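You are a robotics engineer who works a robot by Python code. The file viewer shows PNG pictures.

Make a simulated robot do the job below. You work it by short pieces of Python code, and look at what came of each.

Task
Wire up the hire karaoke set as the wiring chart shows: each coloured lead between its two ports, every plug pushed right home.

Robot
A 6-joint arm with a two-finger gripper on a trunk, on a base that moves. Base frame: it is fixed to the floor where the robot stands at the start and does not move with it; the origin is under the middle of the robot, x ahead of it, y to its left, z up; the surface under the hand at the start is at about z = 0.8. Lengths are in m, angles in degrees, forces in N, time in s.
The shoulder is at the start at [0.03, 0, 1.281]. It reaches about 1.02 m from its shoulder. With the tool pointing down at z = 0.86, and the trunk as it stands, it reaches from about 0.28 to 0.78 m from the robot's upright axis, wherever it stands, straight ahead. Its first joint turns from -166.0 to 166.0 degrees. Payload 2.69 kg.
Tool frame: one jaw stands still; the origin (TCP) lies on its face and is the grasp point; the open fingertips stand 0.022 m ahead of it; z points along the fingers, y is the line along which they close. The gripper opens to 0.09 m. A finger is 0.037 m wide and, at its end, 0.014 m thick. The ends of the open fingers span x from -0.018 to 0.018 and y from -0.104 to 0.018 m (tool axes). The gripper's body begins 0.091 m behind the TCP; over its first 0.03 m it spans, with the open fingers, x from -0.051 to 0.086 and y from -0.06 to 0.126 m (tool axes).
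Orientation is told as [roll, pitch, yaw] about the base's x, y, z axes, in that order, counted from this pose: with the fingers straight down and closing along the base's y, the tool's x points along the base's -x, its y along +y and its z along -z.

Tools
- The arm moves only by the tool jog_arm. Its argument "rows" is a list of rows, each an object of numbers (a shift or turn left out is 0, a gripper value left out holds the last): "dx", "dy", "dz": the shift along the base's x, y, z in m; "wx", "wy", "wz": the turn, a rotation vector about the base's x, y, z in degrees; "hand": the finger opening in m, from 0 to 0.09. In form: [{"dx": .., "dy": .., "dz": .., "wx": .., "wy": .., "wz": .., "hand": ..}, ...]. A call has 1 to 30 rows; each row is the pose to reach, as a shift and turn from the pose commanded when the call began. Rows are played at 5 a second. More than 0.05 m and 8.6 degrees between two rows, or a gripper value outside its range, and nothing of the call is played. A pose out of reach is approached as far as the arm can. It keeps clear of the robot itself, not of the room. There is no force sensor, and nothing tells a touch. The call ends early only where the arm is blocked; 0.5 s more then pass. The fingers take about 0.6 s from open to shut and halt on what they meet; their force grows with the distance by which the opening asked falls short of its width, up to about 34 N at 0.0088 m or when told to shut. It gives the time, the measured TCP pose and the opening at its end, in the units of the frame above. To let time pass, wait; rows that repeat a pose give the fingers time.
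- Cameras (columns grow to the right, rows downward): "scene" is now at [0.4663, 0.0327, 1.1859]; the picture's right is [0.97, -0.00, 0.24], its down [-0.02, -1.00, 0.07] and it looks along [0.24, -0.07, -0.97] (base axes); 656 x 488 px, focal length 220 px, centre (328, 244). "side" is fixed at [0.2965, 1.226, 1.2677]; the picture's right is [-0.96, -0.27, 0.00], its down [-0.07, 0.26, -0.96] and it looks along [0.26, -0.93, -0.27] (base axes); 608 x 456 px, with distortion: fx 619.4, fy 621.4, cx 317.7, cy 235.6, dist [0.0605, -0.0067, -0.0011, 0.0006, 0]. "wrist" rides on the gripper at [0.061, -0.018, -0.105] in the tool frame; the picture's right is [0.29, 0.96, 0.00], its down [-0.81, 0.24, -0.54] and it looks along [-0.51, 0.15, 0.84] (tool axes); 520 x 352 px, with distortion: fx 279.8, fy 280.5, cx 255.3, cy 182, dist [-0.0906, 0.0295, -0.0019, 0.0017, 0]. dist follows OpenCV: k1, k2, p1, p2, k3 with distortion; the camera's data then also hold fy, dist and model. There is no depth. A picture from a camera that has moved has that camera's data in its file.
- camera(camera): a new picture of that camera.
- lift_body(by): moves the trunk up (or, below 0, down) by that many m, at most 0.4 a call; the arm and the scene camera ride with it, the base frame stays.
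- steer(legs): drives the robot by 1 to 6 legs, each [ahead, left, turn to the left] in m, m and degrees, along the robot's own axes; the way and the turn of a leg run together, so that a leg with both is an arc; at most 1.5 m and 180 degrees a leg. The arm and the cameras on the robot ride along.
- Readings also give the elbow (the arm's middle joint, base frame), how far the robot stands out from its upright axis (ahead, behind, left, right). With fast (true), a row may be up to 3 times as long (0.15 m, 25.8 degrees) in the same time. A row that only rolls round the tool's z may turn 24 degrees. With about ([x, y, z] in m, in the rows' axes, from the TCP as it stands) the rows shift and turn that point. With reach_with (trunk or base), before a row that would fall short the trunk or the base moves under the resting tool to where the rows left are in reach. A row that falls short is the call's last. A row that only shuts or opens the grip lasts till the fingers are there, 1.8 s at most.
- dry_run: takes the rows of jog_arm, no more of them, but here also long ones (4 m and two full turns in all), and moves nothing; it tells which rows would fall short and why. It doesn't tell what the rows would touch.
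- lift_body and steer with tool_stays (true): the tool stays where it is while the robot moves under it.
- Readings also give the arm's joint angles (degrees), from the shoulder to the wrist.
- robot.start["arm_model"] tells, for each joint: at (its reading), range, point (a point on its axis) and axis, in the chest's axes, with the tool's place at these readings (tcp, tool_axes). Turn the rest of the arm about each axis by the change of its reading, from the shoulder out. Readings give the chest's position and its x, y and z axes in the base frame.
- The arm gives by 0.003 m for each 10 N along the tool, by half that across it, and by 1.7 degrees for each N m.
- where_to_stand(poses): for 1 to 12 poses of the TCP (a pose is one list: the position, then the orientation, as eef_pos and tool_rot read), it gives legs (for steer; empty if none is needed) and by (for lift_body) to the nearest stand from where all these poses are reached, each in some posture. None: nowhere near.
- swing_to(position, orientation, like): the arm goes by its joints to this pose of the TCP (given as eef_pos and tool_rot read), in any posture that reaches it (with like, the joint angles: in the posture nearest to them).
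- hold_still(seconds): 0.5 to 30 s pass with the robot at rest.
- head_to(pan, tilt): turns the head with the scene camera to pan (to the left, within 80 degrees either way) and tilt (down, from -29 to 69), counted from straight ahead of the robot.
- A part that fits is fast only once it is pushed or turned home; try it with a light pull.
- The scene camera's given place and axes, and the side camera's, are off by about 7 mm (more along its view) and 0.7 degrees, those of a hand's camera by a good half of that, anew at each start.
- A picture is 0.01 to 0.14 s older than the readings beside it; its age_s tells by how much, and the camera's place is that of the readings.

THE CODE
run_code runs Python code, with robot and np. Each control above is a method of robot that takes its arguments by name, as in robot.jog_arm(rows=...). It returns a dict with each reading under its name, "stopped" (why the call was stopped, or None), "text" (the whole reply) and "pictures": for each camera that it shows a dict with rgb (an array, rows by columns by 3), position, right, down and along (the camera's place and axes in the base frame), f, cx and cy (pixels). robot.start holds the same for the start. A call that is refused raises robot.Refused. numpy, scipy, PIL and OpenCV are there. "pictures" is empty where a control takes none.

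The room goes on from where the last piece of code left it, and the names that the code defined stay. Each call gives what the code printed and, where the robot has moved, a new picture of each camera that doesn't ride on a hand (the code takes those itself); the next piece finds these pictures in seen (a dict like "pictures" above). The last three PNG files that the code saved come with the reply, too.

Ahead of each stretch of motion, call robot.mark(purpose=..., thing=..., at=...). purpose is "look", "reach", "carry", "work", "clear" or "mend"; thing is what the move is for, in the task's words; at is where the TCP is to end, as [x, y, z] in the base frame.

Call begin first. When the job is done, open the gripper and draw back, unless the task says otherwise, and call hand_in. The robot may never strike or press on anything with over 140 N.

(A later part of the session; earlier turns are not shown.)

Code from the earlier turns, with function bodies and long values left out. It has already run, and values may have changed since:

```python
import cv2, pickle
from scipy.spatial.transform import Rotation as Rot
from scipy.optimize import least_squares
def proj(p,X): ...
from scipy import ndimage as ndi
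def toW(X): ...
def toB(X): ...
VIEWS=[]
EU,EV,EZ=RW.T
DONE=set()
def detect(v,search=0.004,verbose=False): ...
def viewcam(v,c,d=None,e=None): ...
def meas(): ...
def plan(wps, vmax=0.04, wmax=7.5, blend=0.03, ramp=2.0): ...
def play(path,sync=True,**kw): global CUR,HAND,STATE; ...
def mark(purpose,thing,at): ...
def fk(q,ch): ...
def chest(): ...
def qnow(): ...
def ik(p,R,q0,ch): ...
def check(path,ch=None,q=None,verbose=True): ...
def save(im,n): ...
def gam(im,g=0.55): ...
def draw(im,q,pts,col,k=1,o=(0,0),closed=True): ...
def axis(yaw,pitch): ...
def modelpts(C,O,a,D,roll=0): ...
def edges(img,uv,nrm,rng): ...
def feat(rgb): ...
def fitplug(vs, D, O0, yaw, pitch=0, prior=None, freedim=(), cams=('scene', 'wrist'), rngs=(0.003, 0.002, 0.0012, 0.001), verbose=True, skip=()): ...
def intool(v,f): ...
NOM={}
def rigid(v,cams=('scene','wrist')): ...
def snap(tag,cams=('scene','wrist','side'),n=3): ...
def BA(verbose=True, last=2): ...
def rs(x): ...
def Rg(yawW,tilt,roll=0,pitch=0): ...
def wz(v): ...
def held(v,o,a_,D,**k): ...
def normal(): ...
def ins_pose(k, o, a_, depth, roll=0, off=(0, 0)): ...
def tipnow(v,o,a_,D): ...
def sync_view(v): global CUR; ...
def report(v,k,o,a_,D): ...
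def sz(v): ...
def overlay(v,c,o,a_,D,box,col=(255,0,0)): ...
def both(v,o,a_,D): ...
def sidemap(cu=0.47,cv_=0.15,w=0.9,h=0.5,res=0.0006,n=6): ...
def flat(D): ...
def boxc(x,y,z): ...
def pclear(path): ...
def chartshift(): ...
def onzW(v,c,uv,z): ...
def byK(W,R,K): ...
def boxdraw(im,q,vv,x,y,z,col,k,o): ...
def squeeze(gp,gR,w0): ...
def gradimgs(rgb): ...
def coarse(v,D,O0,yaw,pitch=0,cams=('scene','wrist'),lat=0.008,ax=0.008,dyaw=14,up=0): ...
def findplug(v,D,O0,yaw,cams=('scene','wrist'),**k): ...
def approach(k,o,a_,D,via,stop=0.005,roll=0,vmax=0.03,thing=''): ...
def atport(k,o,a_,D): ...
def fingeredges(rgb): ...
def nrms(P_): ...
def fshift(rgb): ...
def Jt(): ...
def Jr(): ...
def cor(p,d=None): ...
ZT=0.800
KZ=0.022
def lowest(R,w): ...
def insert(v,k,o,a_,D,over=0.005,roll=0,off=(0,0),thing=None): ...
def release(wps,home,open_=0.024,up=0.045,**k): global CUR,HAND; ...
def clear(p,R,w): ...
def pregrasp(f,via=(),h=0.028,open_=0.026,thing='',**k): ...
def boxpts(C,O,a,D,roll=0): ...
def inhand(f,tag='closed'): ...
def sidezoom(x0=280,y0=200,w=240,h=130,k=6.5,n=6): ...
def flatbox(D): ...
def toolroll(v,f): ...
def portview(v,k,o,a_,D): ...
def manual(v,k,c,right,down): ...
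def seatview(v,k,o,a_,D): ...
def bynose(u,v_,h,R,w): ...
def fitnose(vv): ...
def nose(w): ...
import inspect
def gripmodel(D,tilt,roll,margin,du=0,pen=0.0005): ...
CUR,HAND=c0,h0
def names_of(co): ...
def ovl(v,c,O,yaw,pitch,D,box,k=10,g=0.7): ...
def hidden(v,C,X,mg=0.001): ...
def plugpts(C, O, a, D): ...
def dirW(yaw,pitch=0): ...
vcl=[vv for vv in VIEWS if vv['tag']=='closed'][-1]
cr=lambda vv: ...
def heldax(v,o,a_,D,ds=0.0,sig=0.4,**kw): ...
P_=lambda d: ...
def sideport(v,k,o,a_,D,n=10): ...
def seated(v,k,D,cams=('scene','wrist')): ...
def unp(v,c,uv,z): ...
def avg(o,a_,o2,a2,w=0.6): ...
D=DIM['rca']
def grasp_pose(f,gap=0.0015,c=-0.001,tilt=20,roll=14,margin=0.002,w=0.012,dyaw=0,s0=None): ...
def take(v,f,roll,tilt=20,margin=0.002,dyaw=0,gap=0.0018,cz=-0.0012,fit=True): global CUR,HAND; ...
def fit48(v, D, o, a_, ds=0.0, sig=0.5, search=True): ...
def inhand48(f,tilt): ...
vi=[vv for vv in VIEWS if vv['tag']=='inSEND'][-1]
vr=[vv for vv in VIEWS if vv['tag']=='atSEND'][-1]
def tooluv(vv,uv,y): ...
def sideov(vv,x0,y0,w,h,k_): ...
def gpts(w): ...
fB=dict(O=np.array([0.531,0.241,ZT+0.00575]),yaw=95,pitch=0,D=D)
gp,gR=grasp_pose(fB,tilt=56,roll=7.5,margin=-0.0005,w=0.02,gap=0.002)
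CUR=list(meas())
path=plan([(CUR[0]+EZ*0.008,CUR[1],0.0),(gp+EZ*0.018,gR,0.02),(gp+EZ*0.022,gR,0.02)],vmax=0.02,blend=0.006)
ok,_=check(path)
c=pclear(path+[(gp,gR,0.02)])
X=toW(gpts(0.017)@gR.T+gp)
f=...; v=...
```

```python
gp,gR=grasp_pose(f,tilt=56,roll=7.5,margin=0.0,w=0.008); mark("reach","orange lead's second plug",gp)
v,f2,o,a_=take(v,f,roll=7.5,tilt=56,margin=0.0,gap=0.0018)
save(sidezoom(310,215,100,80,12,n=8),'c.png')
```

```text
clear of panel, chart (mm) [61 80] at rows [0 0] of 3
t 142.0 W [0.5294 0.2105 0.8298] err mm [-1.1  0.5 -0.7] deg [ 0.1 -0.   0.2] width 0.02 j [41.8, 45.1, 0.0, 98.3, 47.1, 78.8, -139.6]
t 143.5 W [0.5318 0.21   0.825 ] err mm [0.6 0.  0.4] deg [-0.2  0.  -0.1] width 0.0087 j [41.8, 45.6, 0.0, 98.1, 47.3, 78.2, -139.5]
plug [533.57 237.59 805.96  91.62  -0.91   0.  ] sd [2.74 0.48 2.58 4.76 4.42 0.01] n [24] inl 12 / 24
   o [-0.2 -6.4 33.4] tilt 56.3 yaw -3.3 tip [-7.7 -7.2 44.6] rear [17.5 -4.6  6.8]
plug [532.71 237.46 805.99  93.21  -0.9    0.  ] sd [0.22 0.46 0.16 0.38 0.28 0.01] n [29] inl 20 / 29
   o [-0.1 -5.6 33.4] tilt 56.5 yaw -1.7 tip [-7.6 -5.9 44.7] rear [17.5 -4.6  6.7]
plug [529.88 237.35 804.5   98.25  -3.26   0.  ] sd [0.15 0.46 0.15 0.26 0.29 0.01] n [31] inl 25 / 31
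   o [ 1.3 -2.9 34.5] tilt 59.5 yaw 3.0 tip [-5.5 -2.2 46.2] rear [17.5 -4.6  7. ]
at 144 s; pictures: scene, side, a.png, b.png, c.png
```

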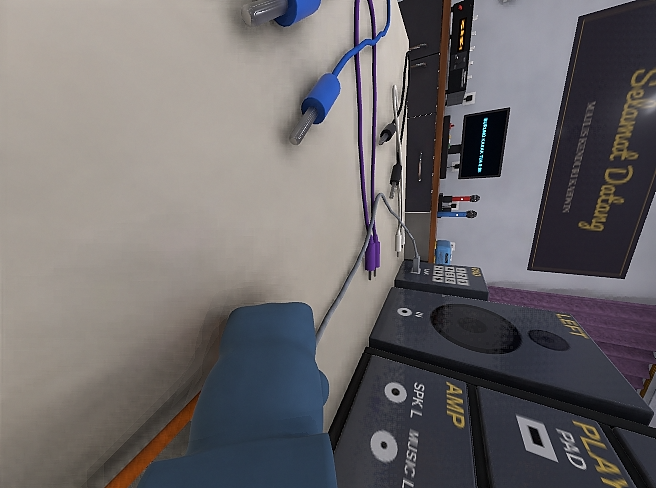

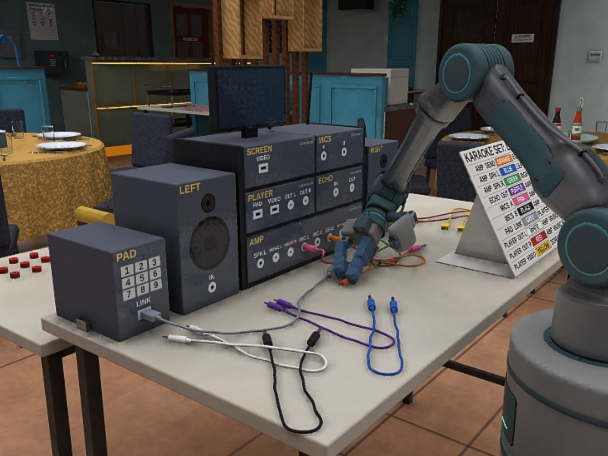

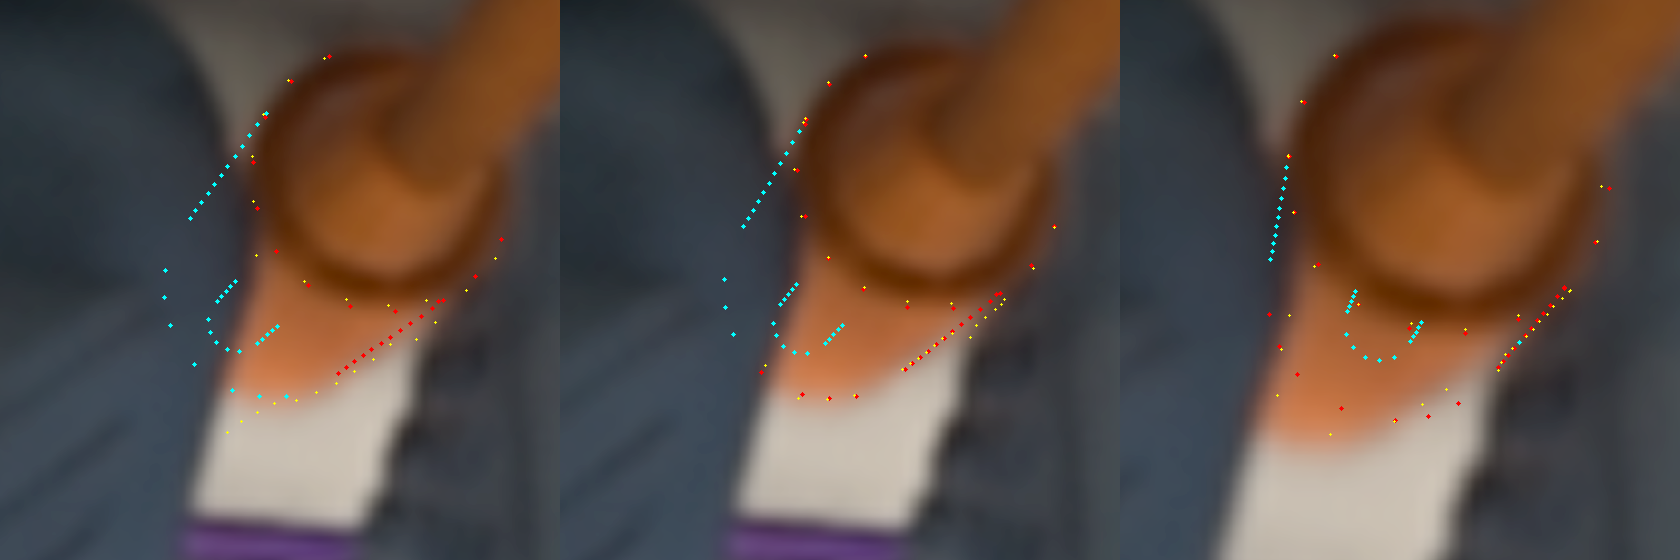

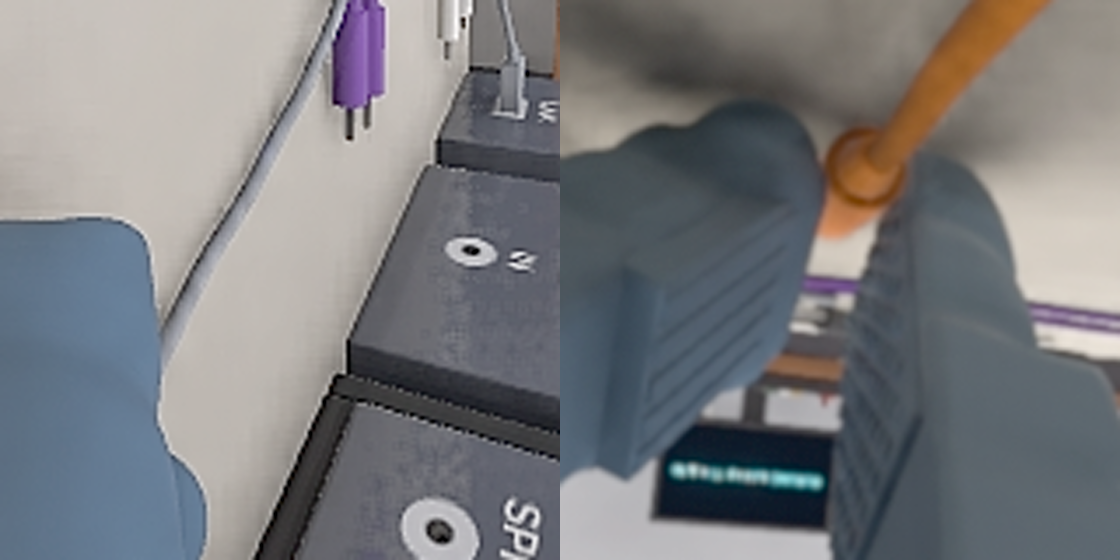

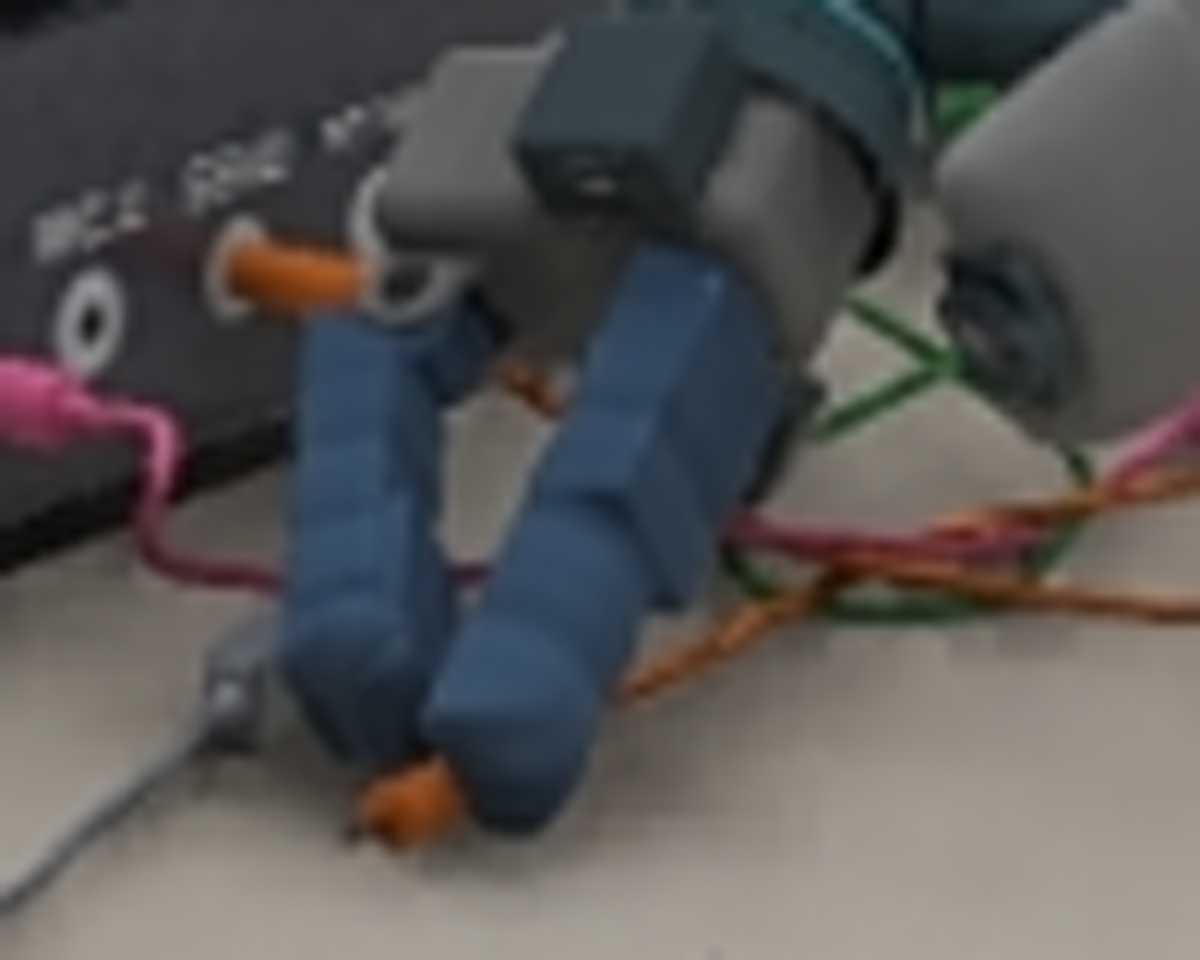

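```python
FW=[1.0,1.3]
def feat(rgb):
    f_=rgb.astype(np.float32); m=f_.mean(2,keepdims=True); return np.ascontiguousarray(np.concatenate([FW[0]*m,FW[1]*(f_-m)],2))
def tdir(t,y): t,y=np.radians([t,y]); return np.array([-np.cos(t)*np.cos(y),np.sin(y),np.sin(t)*np.cos(y)])
def tinfo(o1,a1,D): print('   o',(o1*1e3).round(1),'tilt %.1f yaw %.1f'%(np.degrees(np.arctan2(a1[2],-a1[0])),np.degrees(np.arcsin(a1[1]))),'tip',((o1+a1*D['l'])*1e3).round(1),'rear',((o1-a1*D['L'])*1e3).round(1))
def fitrca(v,D,rear,tilt,col,sig=0.4,span=9):
    # plug seen from behind in the wrist picture; col: direction in RGB in which the plug stands out
    qq=viewcam(v,'wrist'); I=ndi.gaussian_filter(v['pics']['wrist']['rgb'].astype(np.float32)@np.array(col,np.float32),0.6)
    def samp(uv): return ndi.map_coordinates(I,[uv[:,1],uv[:,0]],order=1)
    def pts(rr,t,y):
        a=v['R']@tdir(t,y); O=v['pos']+v['R']@rr+a*D['L']; C=qq['position']; w=C-O; n=w-(w@a)*a; dist=np.linalg.norm(n); n/=dist; m=np.cross(a,n); al=np.arccos(min(D['R']/dist,0.95))
        P_=[];T_=[]
        for sg in(1,-1):
            e=np.cos(al)*n+sg*np.sin(al)*m
            for s_ in np.linspace(-D['L']+0.003,-0.002,7): P_.append(O+a*s_+D['R']*e); T_.append(a)
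        for th in np.linspace(-al,al,15): e=np.cos(th)*n+np.sin(th)*m; P_.append(O+D['R']*e); T_.append(np.cross(a,e))
        P_=np.array(P_); uv=proj(qq,P_); tg=proj(qq,P_+np.array(T_)*1e-4)-uv; tg/=np.linalg.norm(tg,axis=1,keepdims=True); nr=tg[:,::-1]*[1,-1]
        cen=proj(qq,O-a*0.006)[0]; nr*=np.sign(((uv-cen)*nr).sum(1))[:,None]; return P_,uv,nr
    best=(-1e9,)
    for t in np.arange(tilt-span,tilt+span+.1,1.0):
        for y in np.arange(-14,7,1.0):
            P_,uv,nr=pts(rear,t,y); ok_=~hidden(v,qq['position'],P_,0.0005); s=((samp(uv-nr*1.3)-samp(uv+nr*1.3)))[ok_]; s=np.sign(s)*np.sqrt(abs(s))
            if s.sum()>best[0]: best=(s.sum(),t,y)
    aa=tdir(best[1],best[2]); oo=rear+aa*D['L']; O_=toW(v['pos']+v['R']@oo); A=toW(v['R']@aa); print('  search',np.round(best,1))
    g=fitplug(v,D,O_,np.degrees(np.arctan2(A[1],A[0])),np.degrees(np.arcsin(A[2])),prior=lambda x:[(x[:3]-O_*1e3)@A/sig],rngs=(0.001,0.0008,0.0008),cams=('wrist',),skip=(2,3))
    o1,a1=intool(v,g); tinfo(o1,a1,D); return g,o1,a1
ORANGE=(1,0,-1); ims=[]
for fw in([1,1.3],[0.25,1.8]):
    FW[:]=fw; g,o,a_=fitrca(v,D,np.array([0.0175,-0.0046,0.0068]),56,ORANGE); ims.append(g['im'])
FW[:]=[1,1.3]; save(np.hstack(ims),'a.png')
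```

```text
search [144.2  63.    4. ]
plug [528.91 236.9  803.34  99.88  -5.31   0.  ] sd [0.12 0.38 0.15 0.26 0.31 0.01] n [32] inl 23 / 32
   o [ 2.6 -2.1 35. ] tilt 61.8 yaw 4.3 tip [-3.8 -1.1 46.8] rear [17.7 -4.5  6.8]
  search [144.2  63.    4. ]
plug [529.06 236.88 802.69  99.97  -7.59   0.  ] sd [0.11 0.38 0.13 0.24 0.33 0.01] n [33] inl 24 / 33
   o [ 3.1 -2.3 35.3] tilt 64.1 yaw 4.1 tip [-2.8 -1.4 47.4] rear [17.1 -4.6  6.6]
at 144 s; pictures: a.png
```

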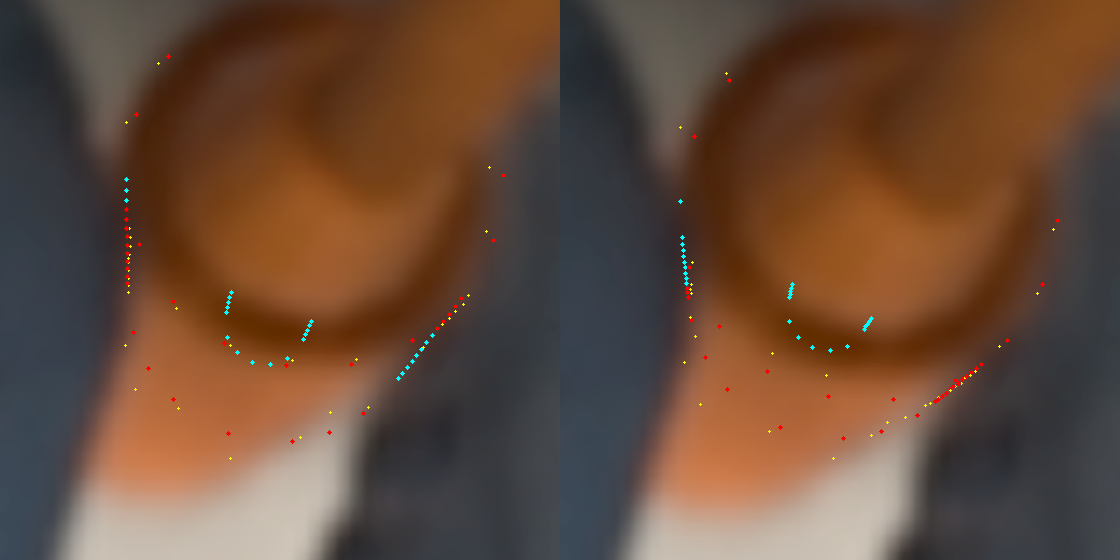

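```python
def pixrays(v,c,x0,y0,n,ss):
    # rays (tool axes) through a window of a camera's picture
    qq=viewcam(v,c); gx,gy=np.meshgrid(x0+(np.arange(n*ss)+.5)/ss-.5,y0+(np.arange(n*ss)+.5)/ss-.5); T=np.c_[gx.ravel(),gy.ravel()]
    B=np.stack([qq['right'],qq['down'],qq['along']],1); xy=(T-[qq['cx'],qq['cy']])/qq['f']
    for _ in range(6): xy+=(T-proj(qq,qq['position']+np.c_[xy,np.ones(len(xy))]@B.T*0.1))/qq['f']
    d=np.c_[xy,np.ones(len(xy))]@B.T; d/=np.linalg.norm(d,axis=1,keepdims=True)
    return (qq['position']-v['pos'])@v['R'],d@v['R']
def cylhit(C,d,p0,a,Ln,r):
    w=C-p0; wa=w@a; da=d@a; wp=w-wa*a; dp=d-np.outer(da,a); A=(dp*dp).sum(1)+1e-12; Bq=dp@wp; disc=Bq**2-A*(wp@wp-r*r); sq=np.sqrt(np.maximum(disc,0))
    t1,t2=(-Bq-sq)/A,(-Bq+sq)/A; s1,s2=(0-wa)/da,(Ln-wa)/da; lo=np.maximum(t1,np.minimum(s1,s2)); hi=np.minimum(t2,np.maximum(s1,s2))
    return np.where((disc>0)&(lo<hi),lo,np.inf)
def fitrca(v,D,rear,tilt,col,span=8,box=(218,104,56),fixrear=False):
    x0,y0,n=box; ss=3; C,d=pixrays(v,'wrist',x0,y0,n,ss); N=n*ss; img=cv2.resize(v['pics']['wrist']['rgb'][y0:y0+n,x0:x0+n].astype(np.float32),(N,N),interpolation=cv2.INTER_CUBIC)
    if not fixrear:
        aa=tdir(tilt,-3); oo=rear+aa*D['L']; O_=toW(v['pos']+v['R']@oo); A=toW(v['R']@aa)
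        g=fitplug(v,D,O_,np.degrees(np.arctan2(A[1],A[0])),np.degrees(np.arcsin(A[2])),prior=lambda x:[(x[:3]-O_*1e3)@A/0.3],rngs=(0.0015,0.001,0.0008),cams=('wrist',),skip=(0,1,2,3),verbose=False)
        o1,a1=intool(v,g); r1=o1-a1*D['L']; ray=(r1-C)/np.linalg.norm(r1-C); rear=C+ray*((rear-C)@aa)/(ray@aa)
    yn,zn=nose(v['width']); xs=np.linspace(-0.0128,0.0128,27); S=np.c_[xs,np.full(27,yn),np.full(27,zn)]-C
    dn=np.sqrt(np.maximum((S*S).sum(1)[None]-(d@S.T)**2,0)).min(1); tz=(0.021-C[2])/d[:,2]; yf=C[1]+d[:,1]*tz
    rim=np.isfinite(cylhit(C,d,rear-tdir(tilt,-3)*0.009,tdir(tilt,-3),0.0092,D['R']+0.0006))
    rc=(rear-C)/np.linalg.norm(rear-C); ahead=(d-rc)@tdir(tilt,-3)>0
    valid=((dn>0.0097+0.0009)&(yf<0.0002)&~rim&ahead).reshape(N,N)
    I=img@np.array(col,np.float32)
    def mask(t,y): return ndi.gaussian_filter(np.isfinite(cylhit(C,d,rear,tdir(t,y),D['L'],D['R'])).reshape(N,N).astype(np.float32),1.0*ss)
    def cost(t,y):
        m=mask(t,y)[valid]; A=np.c_[m,1-m]; z=I[valid]; co=np.linalg.lstsq(A,z,rcond=None)[0]; return np.mean((A@co-z)**2) if co[0]>co[1] else 1e9
    G=[(cost(t,y),t,y) for t in np.arange(tilt-span,tilt+span+.1,2.) for y in np.arange(-13,6,2.)]; _,t,y=min(G)
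    for st in(0.7,0.25):
        G=[(cost(t+i*st,y+j*st),t+i*st,y+j*st) for i in range(-2,3) for j in range(-2,3)]; cst,t,y=min(G)
    a1=tdir(t,y); o1=rear+a1*D['L']; tinfo(o1,a1,D); print('   rms %.1f of %.1f'%(np.sqrt(cst),I[valid].std()))
    im=np.ascontiguousarray(gam(cv2.resize(img,(560,560),interpolation=cv2.INTER_CUBIC).clip(0,255).astype(np.uint8),0.7))
    for M,colr in((mask(t,y),(0,255,0)),(ndi.gaussian_filter(valid.astype(np.float32),1),(255,255,0))):
        cs,_=cv2.findContours((cv2.resize(M,(560,560))>0.5).astype(np.uint8),cv2.RETR_LIST,cv2.CHAIN_APPROX_NONE); cv2.drawContours(im,cs,-1,colr,1)
    return im,o1,a1
imf,o,a_=fitrca(v,D,np.array([0.0175,-0.0046,0.0068]),56,ORANGE)
im2,_,_=fitrca(vr,D,np.array([0.0165,-0.004,0.0105]),48,ORANGE)
save(np.hstack([imf,im2]),'a.png')
```

```text
o [-0.5 -5.7 33.2] tilt 55.8 yaw -1.7 tip [-8.1 -6.1 44.4] rear [17.5 -4.7  6.8]
   rms 14.5 of 42.6
   o [-4.9 -6.3 34.2] tilt 46.9 yaw -3.7 tip [-14.1  -7.2  44. ] rear [17.  -4.3 10.9]
   rms 4.5 of 29.0
at 144 s; pictures: a.png
```

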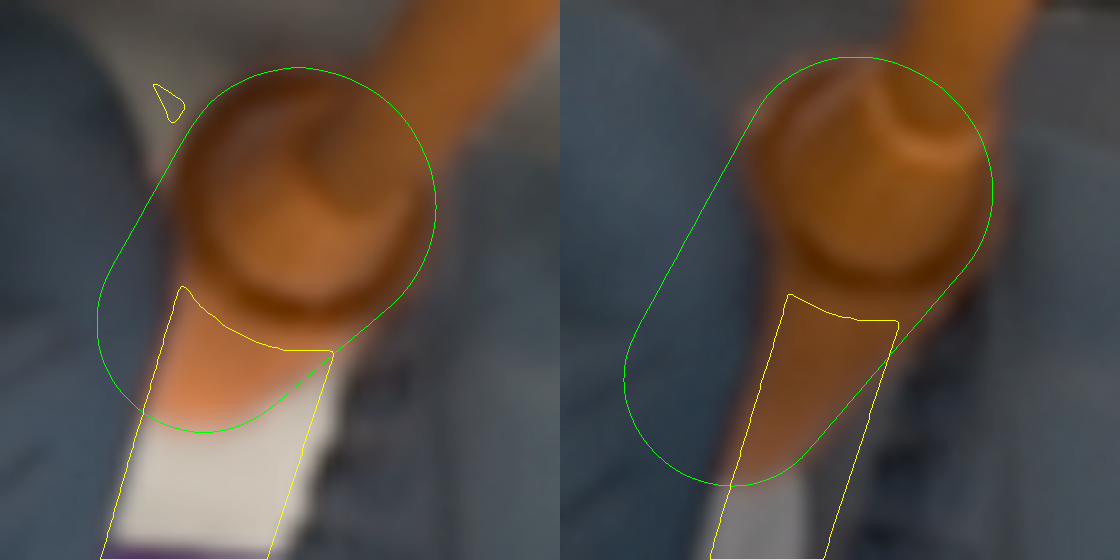

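```python
ch=chest(); pf,Rf,axs,pts_=fk(qnow(),ch); print('joints in tool',((pts_-pf)@Rf*1e3).round())
def chartdist(X):
    X=toW(np.atleast_2d(X)); e1=np.array([0.505,0.863]); d=X[:,[0,2]]-[0.26,0.802]; al=np.clip(d@e1,0,0.302); dd=np.linalg.norm(d-np.outer(al,e1),axis=1)
    return np.hypot(dd,np.maximum(X[:,1]+0.028,0))
def armclear(qq):
    p_,R_,axs,P_=fk(qq,chest()); wr=P_[4]; el=P_[2]
    seg=wr+np.linspace(0,1,12)[:,None]*(el-wr); hs=wr+np.linspace(-0.02,0.02,3)[:,None]*axs[4]; hand=wr+np.linspace(0,0.17,8)[:,None]*R_[:,2]
    cab=lambda X:np.hypot(np.maximum(0.676-toW(X)[:,0],0),np.maximum(toW(X)[:,2]-1.10,0))
    Xs=np.r_[seg,hs,hand]; return round(chartdist(Xs).min()*1e3-50),round(cab(np.r_[seg,hs]).min()*1e3-50)
for k_ in('EIN','EOUT','RET','MUSL','MUSR','OUTL','OUTR'):
    out=[]
    for r_ in(-10,0,8,15):
        p_,R_=ins_pose(k_,o,a_,0.045,r_); qq,e_=ik(p_,R_,np.array([42,25,120,110,25,-120.]),ch); out.append((r_,qq[3:].round().astype(int).tolist(),armclear(qq)[0],clear(p_,R_,0.009)[1]))
    print(k_,out)
qq=viewcam(v,'side'); im=np.ascontiguousarray(cv2.resize(v['pics']['side']['rgb'][90:300,300:510],None,fx=4,fy=4,interpolation=cv2.INTER_CUBIC))
for X in(pts_[4],pts_[4]+axs[4]*0.02,pts_[4]-axs[4]*0.02,pts_[4]+Rf[:,2]*0.1,(pts_[4]+pts_[2])/2):
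    cv2.circle(im,tuple(((proj(qq,X)[0]-[300,90]+.5)*4).round().astype(int)),int(4*620*0.05/np.linalg.norm(X-qq['position'])),(255,255,0),1)
save(im,'a.png')
```

```text
joints in tool [[  43.  494.   82.]
 [ -99.  516.  -14.]
 [-264.  264. -288.]
 [-190.  162. -290.]
 [  -0.   -0. -238.]
 [  -0.   -0. -168.]]
EIN [(-10, [145, 19, -166], 60, 65), (0, [123, 23, -139], 44, 43), (8, [112, 28, -124], 29, 31), (15, [106, 33, -114], 13, 18)]
EOUT [(-10, [124, 22, -151], 6, 28), (0, [108, 27, -129], -9, 25), (8, [100, 33, -117], -15, 22), (15, [96, 38, -109], -20, 17)]
RET [(-10, [155, 34, -180], 25, 43), (0, [139, 35, -160], 3, 14), (8, [128, 37, -146], -10, 4), (15, [121, 40, -136], -18, -1)]
MUSL [(-10, [209, 36, -205], 271, 265), (0, [193, 34, -186], 244, 255), (8, [181, 35, -171], 223, 240), (15, [171, 37, -158], 206, 221)]
MUSR [(-10, [198, 35, -200], 221, 215), (0, [182, 34, -181], 194, 205), (8, [170, 35, -166], 174, 190), (15, [160, 38, -154], 157, 170)]
OUTL [(-10, [212, 19, -216], 222, 213), (0, [184, 17, -183], 195, 203), (8, [161, 18, -156], 176, 188), (15, [146, 22, -138], 160, 169)]
OUTR [(-10, [191, 18, -201], 168, 160), (0, [161, 17, -166], 145, 150), (8, [142, 21, -143], 127, 135), (15, [131, 25, -128], 111, 116)]
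at 144 s; pictures: a.png
```

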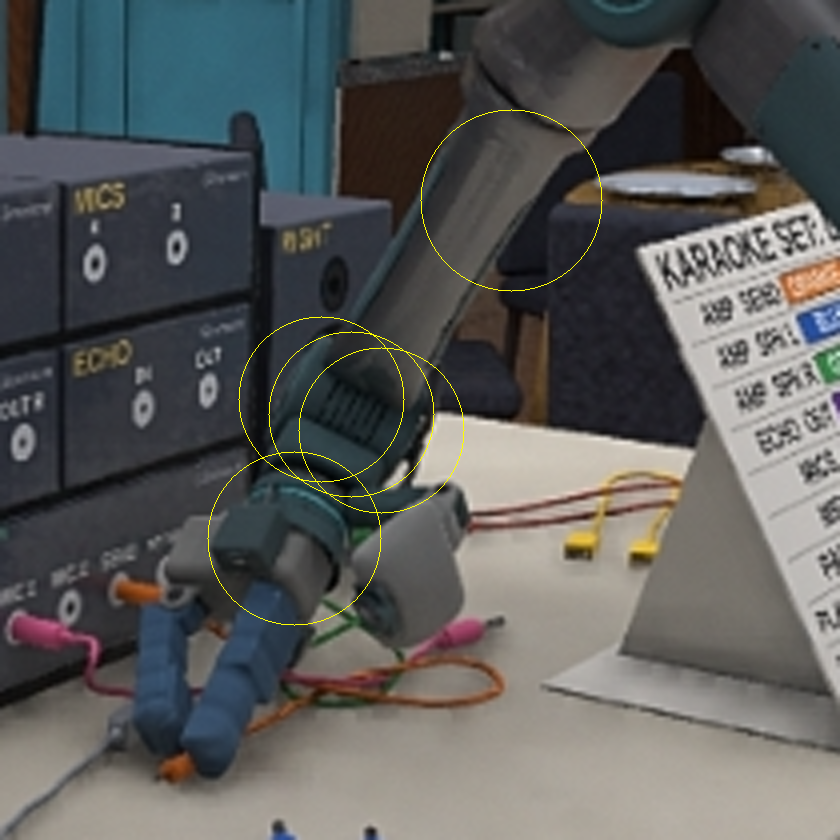

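```python
def armclear(qq):
    p_,R_,axs,P_=fk(qq,chest()); wr=P_[4]; el=P_[2]
    seg=wr+np.linspace(0,1,12)[:,None]*(el-wr); hand=wr+np.linspace(0,0.15,8)[:,None]*R_[:,2]
    cab=lambda X:np.hypot(np.maximum(0.676-toW(X)[:,0],0),np.maximum(toW(X)[:,2]-1.10,0))
    return round(chartdist(np.r_[seg,hand]).min()*1e3-53),round(cab(seg).min()*1e3-53)
def full(path,skip=0):
    ok,Q=check(path); c=pclear(path[skip:]); ac=np.array([armclear(x_) for x_ in Q]); print('  arm clear of chart, cabinets',ac.min(0),'at',ac.argmin(0)); return ok and c.min()>1 and ac.min()>8
def approach(k,o,a_,D,via,stop=0.005,roll=0,vmax=0.03,lead=0.03):
    pp,pR=ins_pose(k,o,a_,D['l']+stop,roll); n=normal()
    wps=[(w[0],pR if w[1] is None else w[1]) for w in via]+[(pp-n*lead,pR),(pp-n*0.012,pR)]
    path=plan(wps,vmax=vmax,blend=0.018); path+=[(pp-n*0.006,pR,HAND),(pp-n*0.002,pR,HAND),(pp,pR,HAND),(pp,pR,HAND)]
    return path,full(path)
k='EIN'; CUR=list(meas()); ro=4
via=[(CUR[0]+EZ*0.028,CUR[1]),(toB([0.56,0.215,0.89]),Rg(48,56,6)),(toB([0.59,0.165,0.935]),Rg(10,56,5))]
path,ok=approach(k,o,a_,D,via,roll=ro,lead=0.025)
if ok:
    mark("carry","orange lead's second plug to ECHO IN",ins_pose(k,o,a_,0,ro)[0]); play(path)
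    v=atport(k,o,a_,D); imf,o2,a2=fitrca(v,D,o-a_*D['L'],56,ORANGE); report(v,k,o2,a2,D)
    save(np.hstack([imf,sideport(v,k,o2,a2,D),wz(v)]),'a.png'); im,vs_=sidemap(); save(im,'c.png')
```

```text
OK rows 22 err 0.0000 min [  36.   14.   98.   47.   24. -143.] max [  44.   46.  132.  128.   79. -128.] step [ 2.  3.  4. 11.  5.  4.]
  clear of panel, chart (mm) [19 29] at rows [20  7] of 22
  arm clear of chart, cabinets [25 57] at [6 1]
t 148.3 W [0.6297 0.0688 0.974 ] err mm [-1.8  0.7 -0.3] deg [-0.2  0.2  0.3] width 0.0087 j [43.2, 16.7, 0.0, 121.1, 115.5, 23.9, -128.5]
  rings [('scene', 'MIC2'), ('scene', 'RET'), ('scene', 'OUTR'), ('scene', 'EIN'), ('scene', 'MA'), ('scene', 'MB'), ('wrist', 'MUSR'), ('wrist', 'MIC2'), ('wrist', 'PVID'), ('wrist', 'OUTL'), ('wrist', 'OUTR'), ('wrist', 'EOUT'), ('wrist', 'MB')]
  tip-port mm u -5.9 v -0.3 z -0.1 | shoulder gap 19.4 | yaw 0.1 pitch -0.1
   o [-0.4 -6.1 33.3] tilt 55.5 yaw -1.9 tip [-8.  -6.5 44.4] rear [17.7 -5.   6.9]
   rms 8.9 of 46.2
  tip-port mm u -5.9 v -0.8 z -0.2 | shoulder gap 19.4 | yaw -0.1 pitch 0.1
at 149 s; pictures: scene, side, a.png, c.png
```

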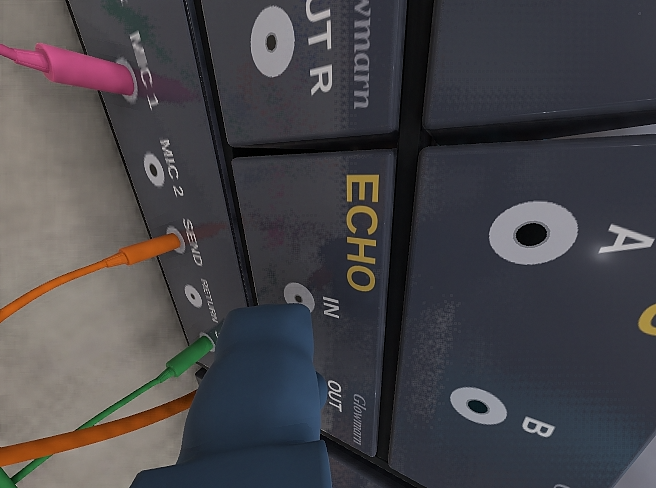

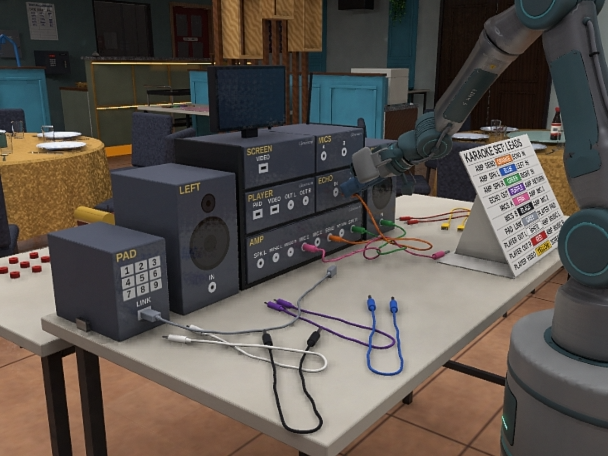

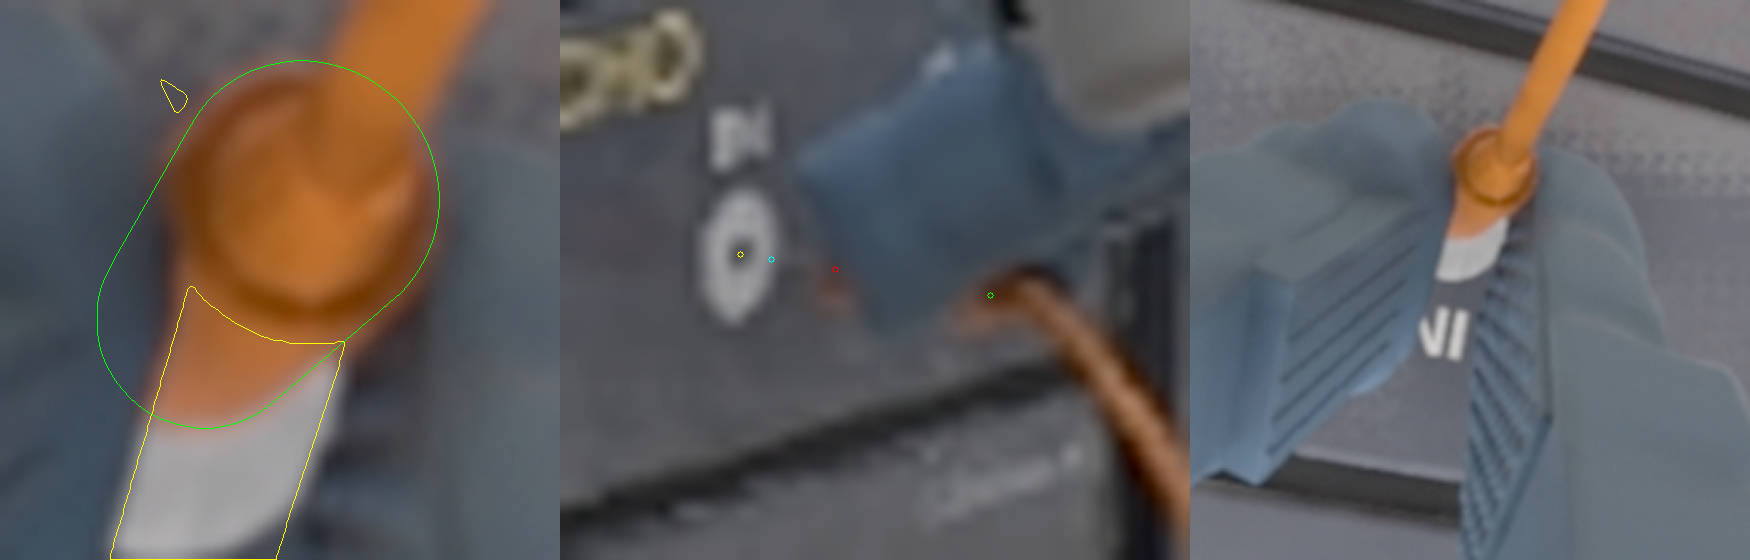

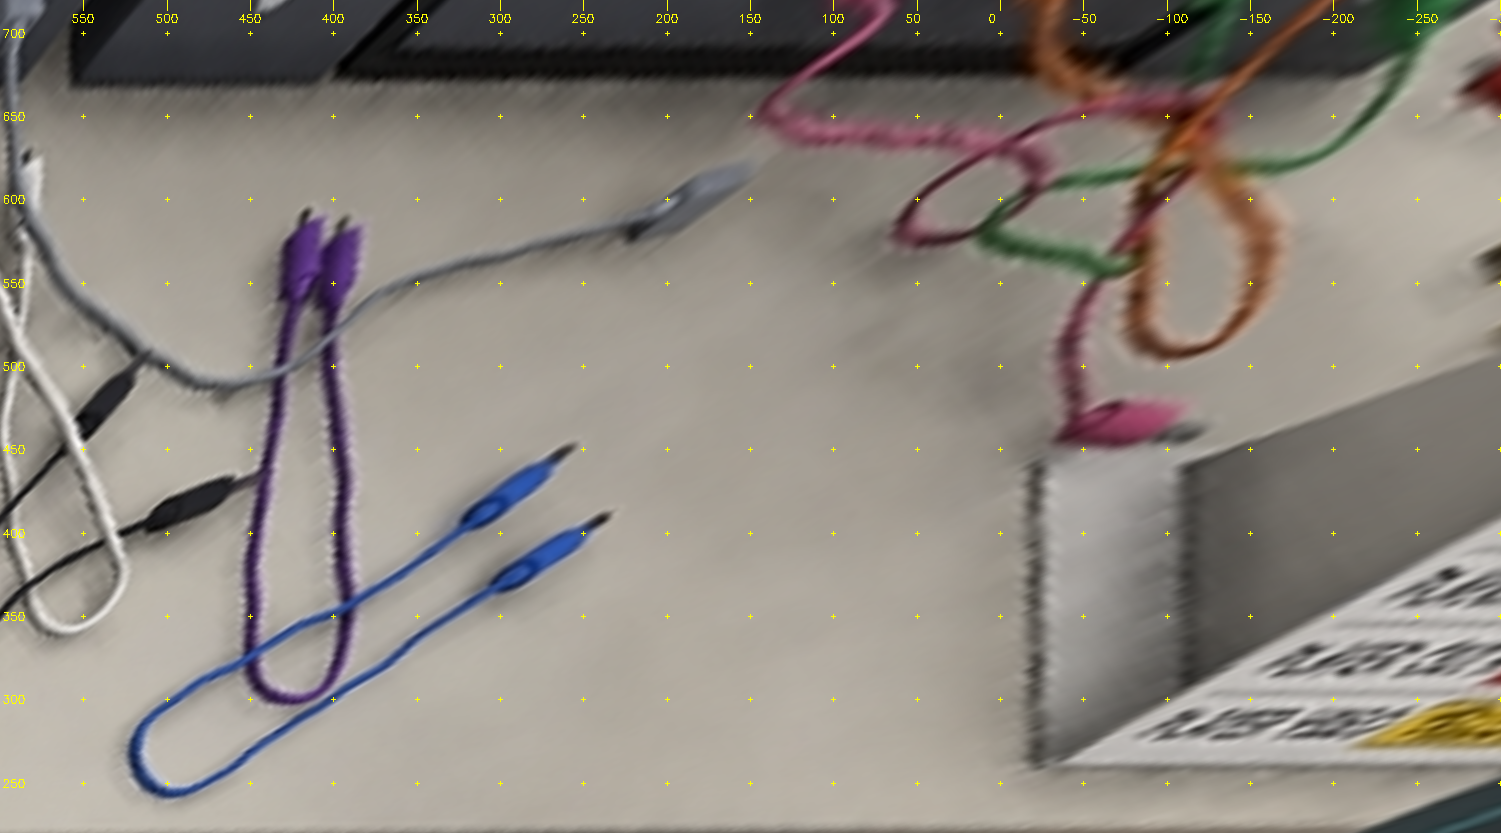

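```python
o,a_=avg(o,a_,o2,a2,0.6)
def insert(v,k,o,a_,D,over=0.005,roll=0,off=(0,0)):
    sync_view(v); L=D['l']; P_=lambda d:ins_pose(k,o,a_,d,roll,off)[0]; R=ins_pose(k,o,a_,0,roll)[1]
    ds=[L+0.003,L+0.001,L-0.001,L-0.0035] if L<0.02 else [L+0.003,L+0.0005,L-0.003]; d=ds[-1]
    while d>0.006: d-=min(0.007,max(0.004,d/2)); ds.append(d)
    ds+=[(d-over)/2,-over,-over]
    ok=play([(P_(d),R,HAND) for d in ds],sync=False)
    v=snap('in'+k); detect(v,0.002); v['obs']={kk:oo for kk,oo in v['obs'].items() if kk[1]!=k}; BA(False); d=report(v,k,o,a_,D)
    return v,d,(P_(0.0),R)
mark("work","orange plug into ECHO IN",ins_pose(k,o,a_,0,ro)[0])
v,d,HOME=insert(v,k,o,a_,D,roll=ro); print(clear(v['pos']+v['e'][:3],v['R'],0.008))
imf,o2,a2=fitrca(v,D,o-a_*D['L'],56,ORANGE); report(v,k,o2,a2,D)
save(np.hstack([imf,sideport(v,k,o2,a2,D),wz(v)]),'a.png')
```

```text
t 150.9 W [0.6511 0.0684 0.9731] err mm [-4.  -0.2 -1.3] deg [ 0.3  0.5 -0.1] width 0.0083 j [42.2, 19.0, 0.0, 117.4, 112.2, 22.6, -123.8]
  tip-port mm u 13.8 v -0.2 z -1.1 | shoulder gap -0.3 | yaw -0.1 pitch -0.5
(0, 39)
   o [-1.3 -5.  32.7] tilt 52.7 yaw -0.8 tip [-9.5 -5.2 43.4] rear [18.1 -4.6  7.2]
   rms 12.9 of 46.3
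  tip-port mm u 13.8 v 0.9 z 0.7 | shoulder gap -0.3 | yaw 0.7 pitch 2.5
at 152 s; pictures: scene, side, a.png
```

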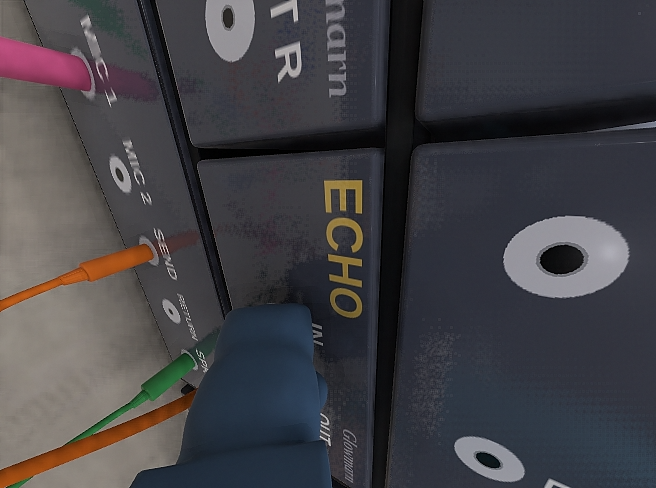

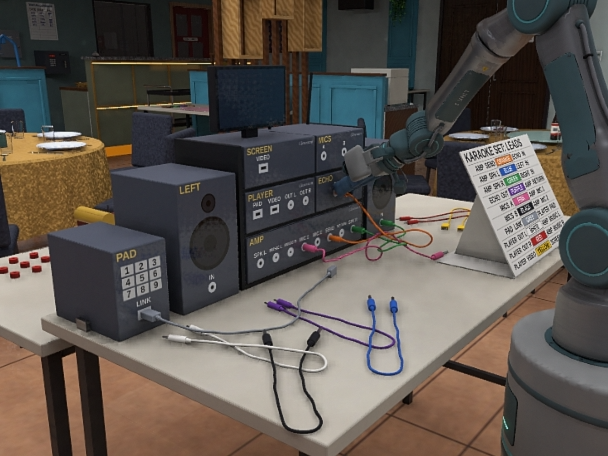

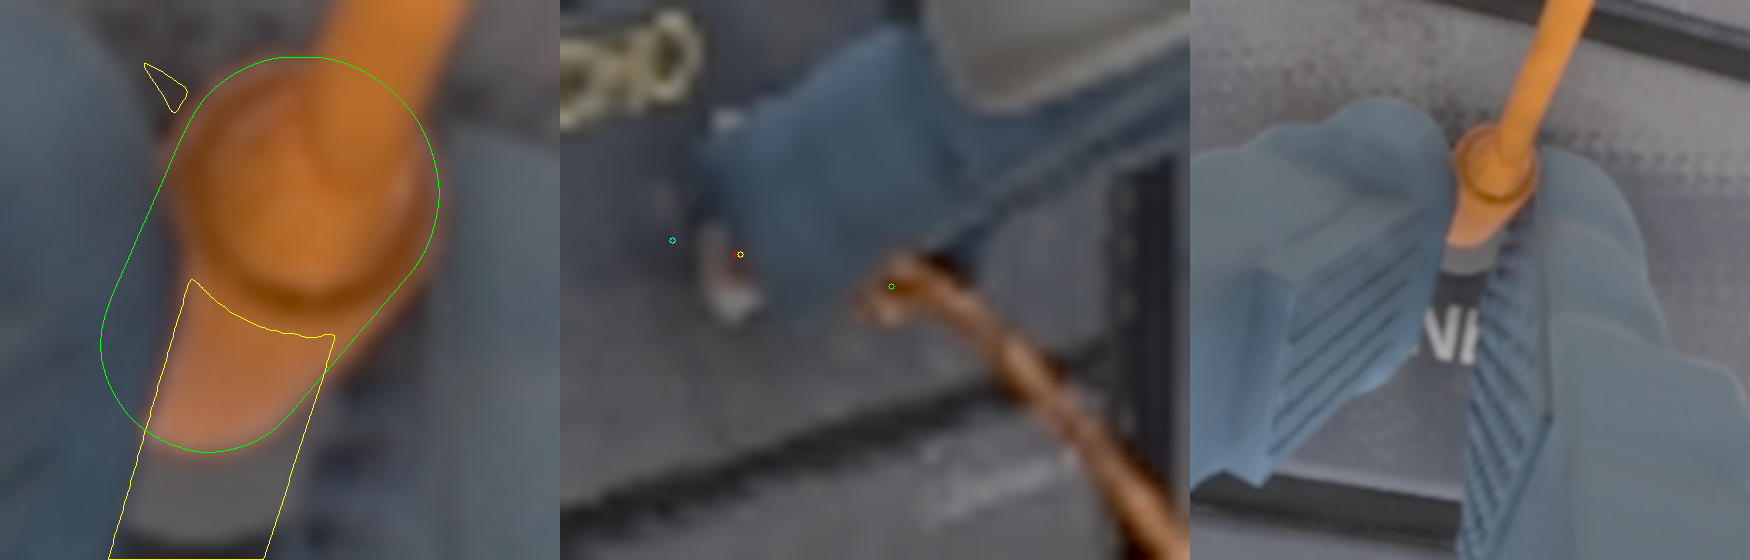

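```python
DONE.add('EIN')
save(sidezoom(250,285,70,45,20,n=10),'a.png'); im,vs_=sidemap(0.55,0.45,0.3,0.2,0.0002); save(im,'b.png'); save(sidezoom(300,170,170,120,8),'c.png')
def jpath(qs,hands=None,vmax=0.04,wmax=7.5,jmax=14,ramp=2.0,blend=0.12):
    # path through joint waypoints (first = now), as poses; the model's offset at the start fades out
    qs=np.array(qs,float); ch=chest(); n=len(qs); hands=[HAND]*n if hands is None else hands
    seg=[max(np.linalg.norm(fk(a,ch)[0]-fk(b,ch)[0])/vmax,abs(a-b).max()/jmax,0.3) for a,b in zip(qs[:-1],qs[1:])]; T=np.r_[0,np.cumsum(seg)]; tt=np.linspace(0,T[-1],400)
    Q=np.stack([np.interp(tt,T,qs[:,j]) for j in range(6)],1); Hh=np.interp(tt,T,hands); m=int(min(0.8/T[-1]*400,150))
    if n>2: B=np.r_[2*Q[0]-Q[m:0:-1],Q,2*Q[-1]-Q[-2:-m-2:-1]]; Q=ndi.uniform_filter1d(B,2*m+1,axis=0)[m:-m]
    F=[fk(x_,ch) for x_ in Q]; Ps=np.array([x_[0] for x_ in F]); Rs=Rot.from_matrix([x_[1] for x_ in F])
    ds=np.maximum.reduce([np.linalg.norm(np.diff(Ps,axis=0),axis=1)/vmax,np.degrees((Rs[1:]*Rs[:-1].inv()).magnitude())/wmax,abs(np.diff(Q,axis=0)).max(1)/jmax])+1e-9
    S=np.r_[0,np.cumsum(ds)]; nn=max(1,int(np.ceil(S[-1])))
    while True:
        kk=np.arange(nn)+0.5; sp_=np.minimum(1,np.minimum(kk,nn-kk)/ramp)
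        if sp_.sum()>=S[-1]-1e-6: break
        nn+=1
    idx=np.interp(np.cumsum(sp_)/sp_.sum()*S[-1],S,np.arange(400)); Qr=np.stack([np.interp(idx,np.arange(400),Q[:,j]) for j in range(6)],1)
    return [(*fk(x_,ch)[:2],float(np.interp(i,np.arange(400),Hh))) for x_,i in zip(Qr,idx)],Qr
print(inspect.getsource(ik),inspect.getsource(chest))
pf,Rf,_,_=fk(qnow(),chest()); print((pf-meas()[0])*1e3,Rot.from_matrix(Rf@meas()[1].T).as_rotvec(degrees=True))
```

```text
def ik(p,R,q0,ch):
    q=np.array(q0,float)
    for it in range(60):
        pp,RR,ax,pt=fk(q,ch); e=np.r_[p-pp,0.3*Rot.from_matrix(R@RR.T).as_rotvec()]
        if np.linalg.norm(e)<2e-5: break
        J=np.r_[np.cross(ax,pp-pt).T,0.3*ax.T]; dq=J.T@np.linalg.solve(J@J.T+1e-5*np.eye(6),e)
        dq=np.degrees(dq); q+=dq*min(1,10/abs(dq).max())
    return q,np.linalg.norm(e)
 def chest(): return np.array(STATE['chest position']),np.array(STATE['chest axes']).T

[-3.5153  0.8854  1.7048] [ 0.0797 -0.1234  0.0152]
at 152 s; pictures: a.png, b.png, c.png
```

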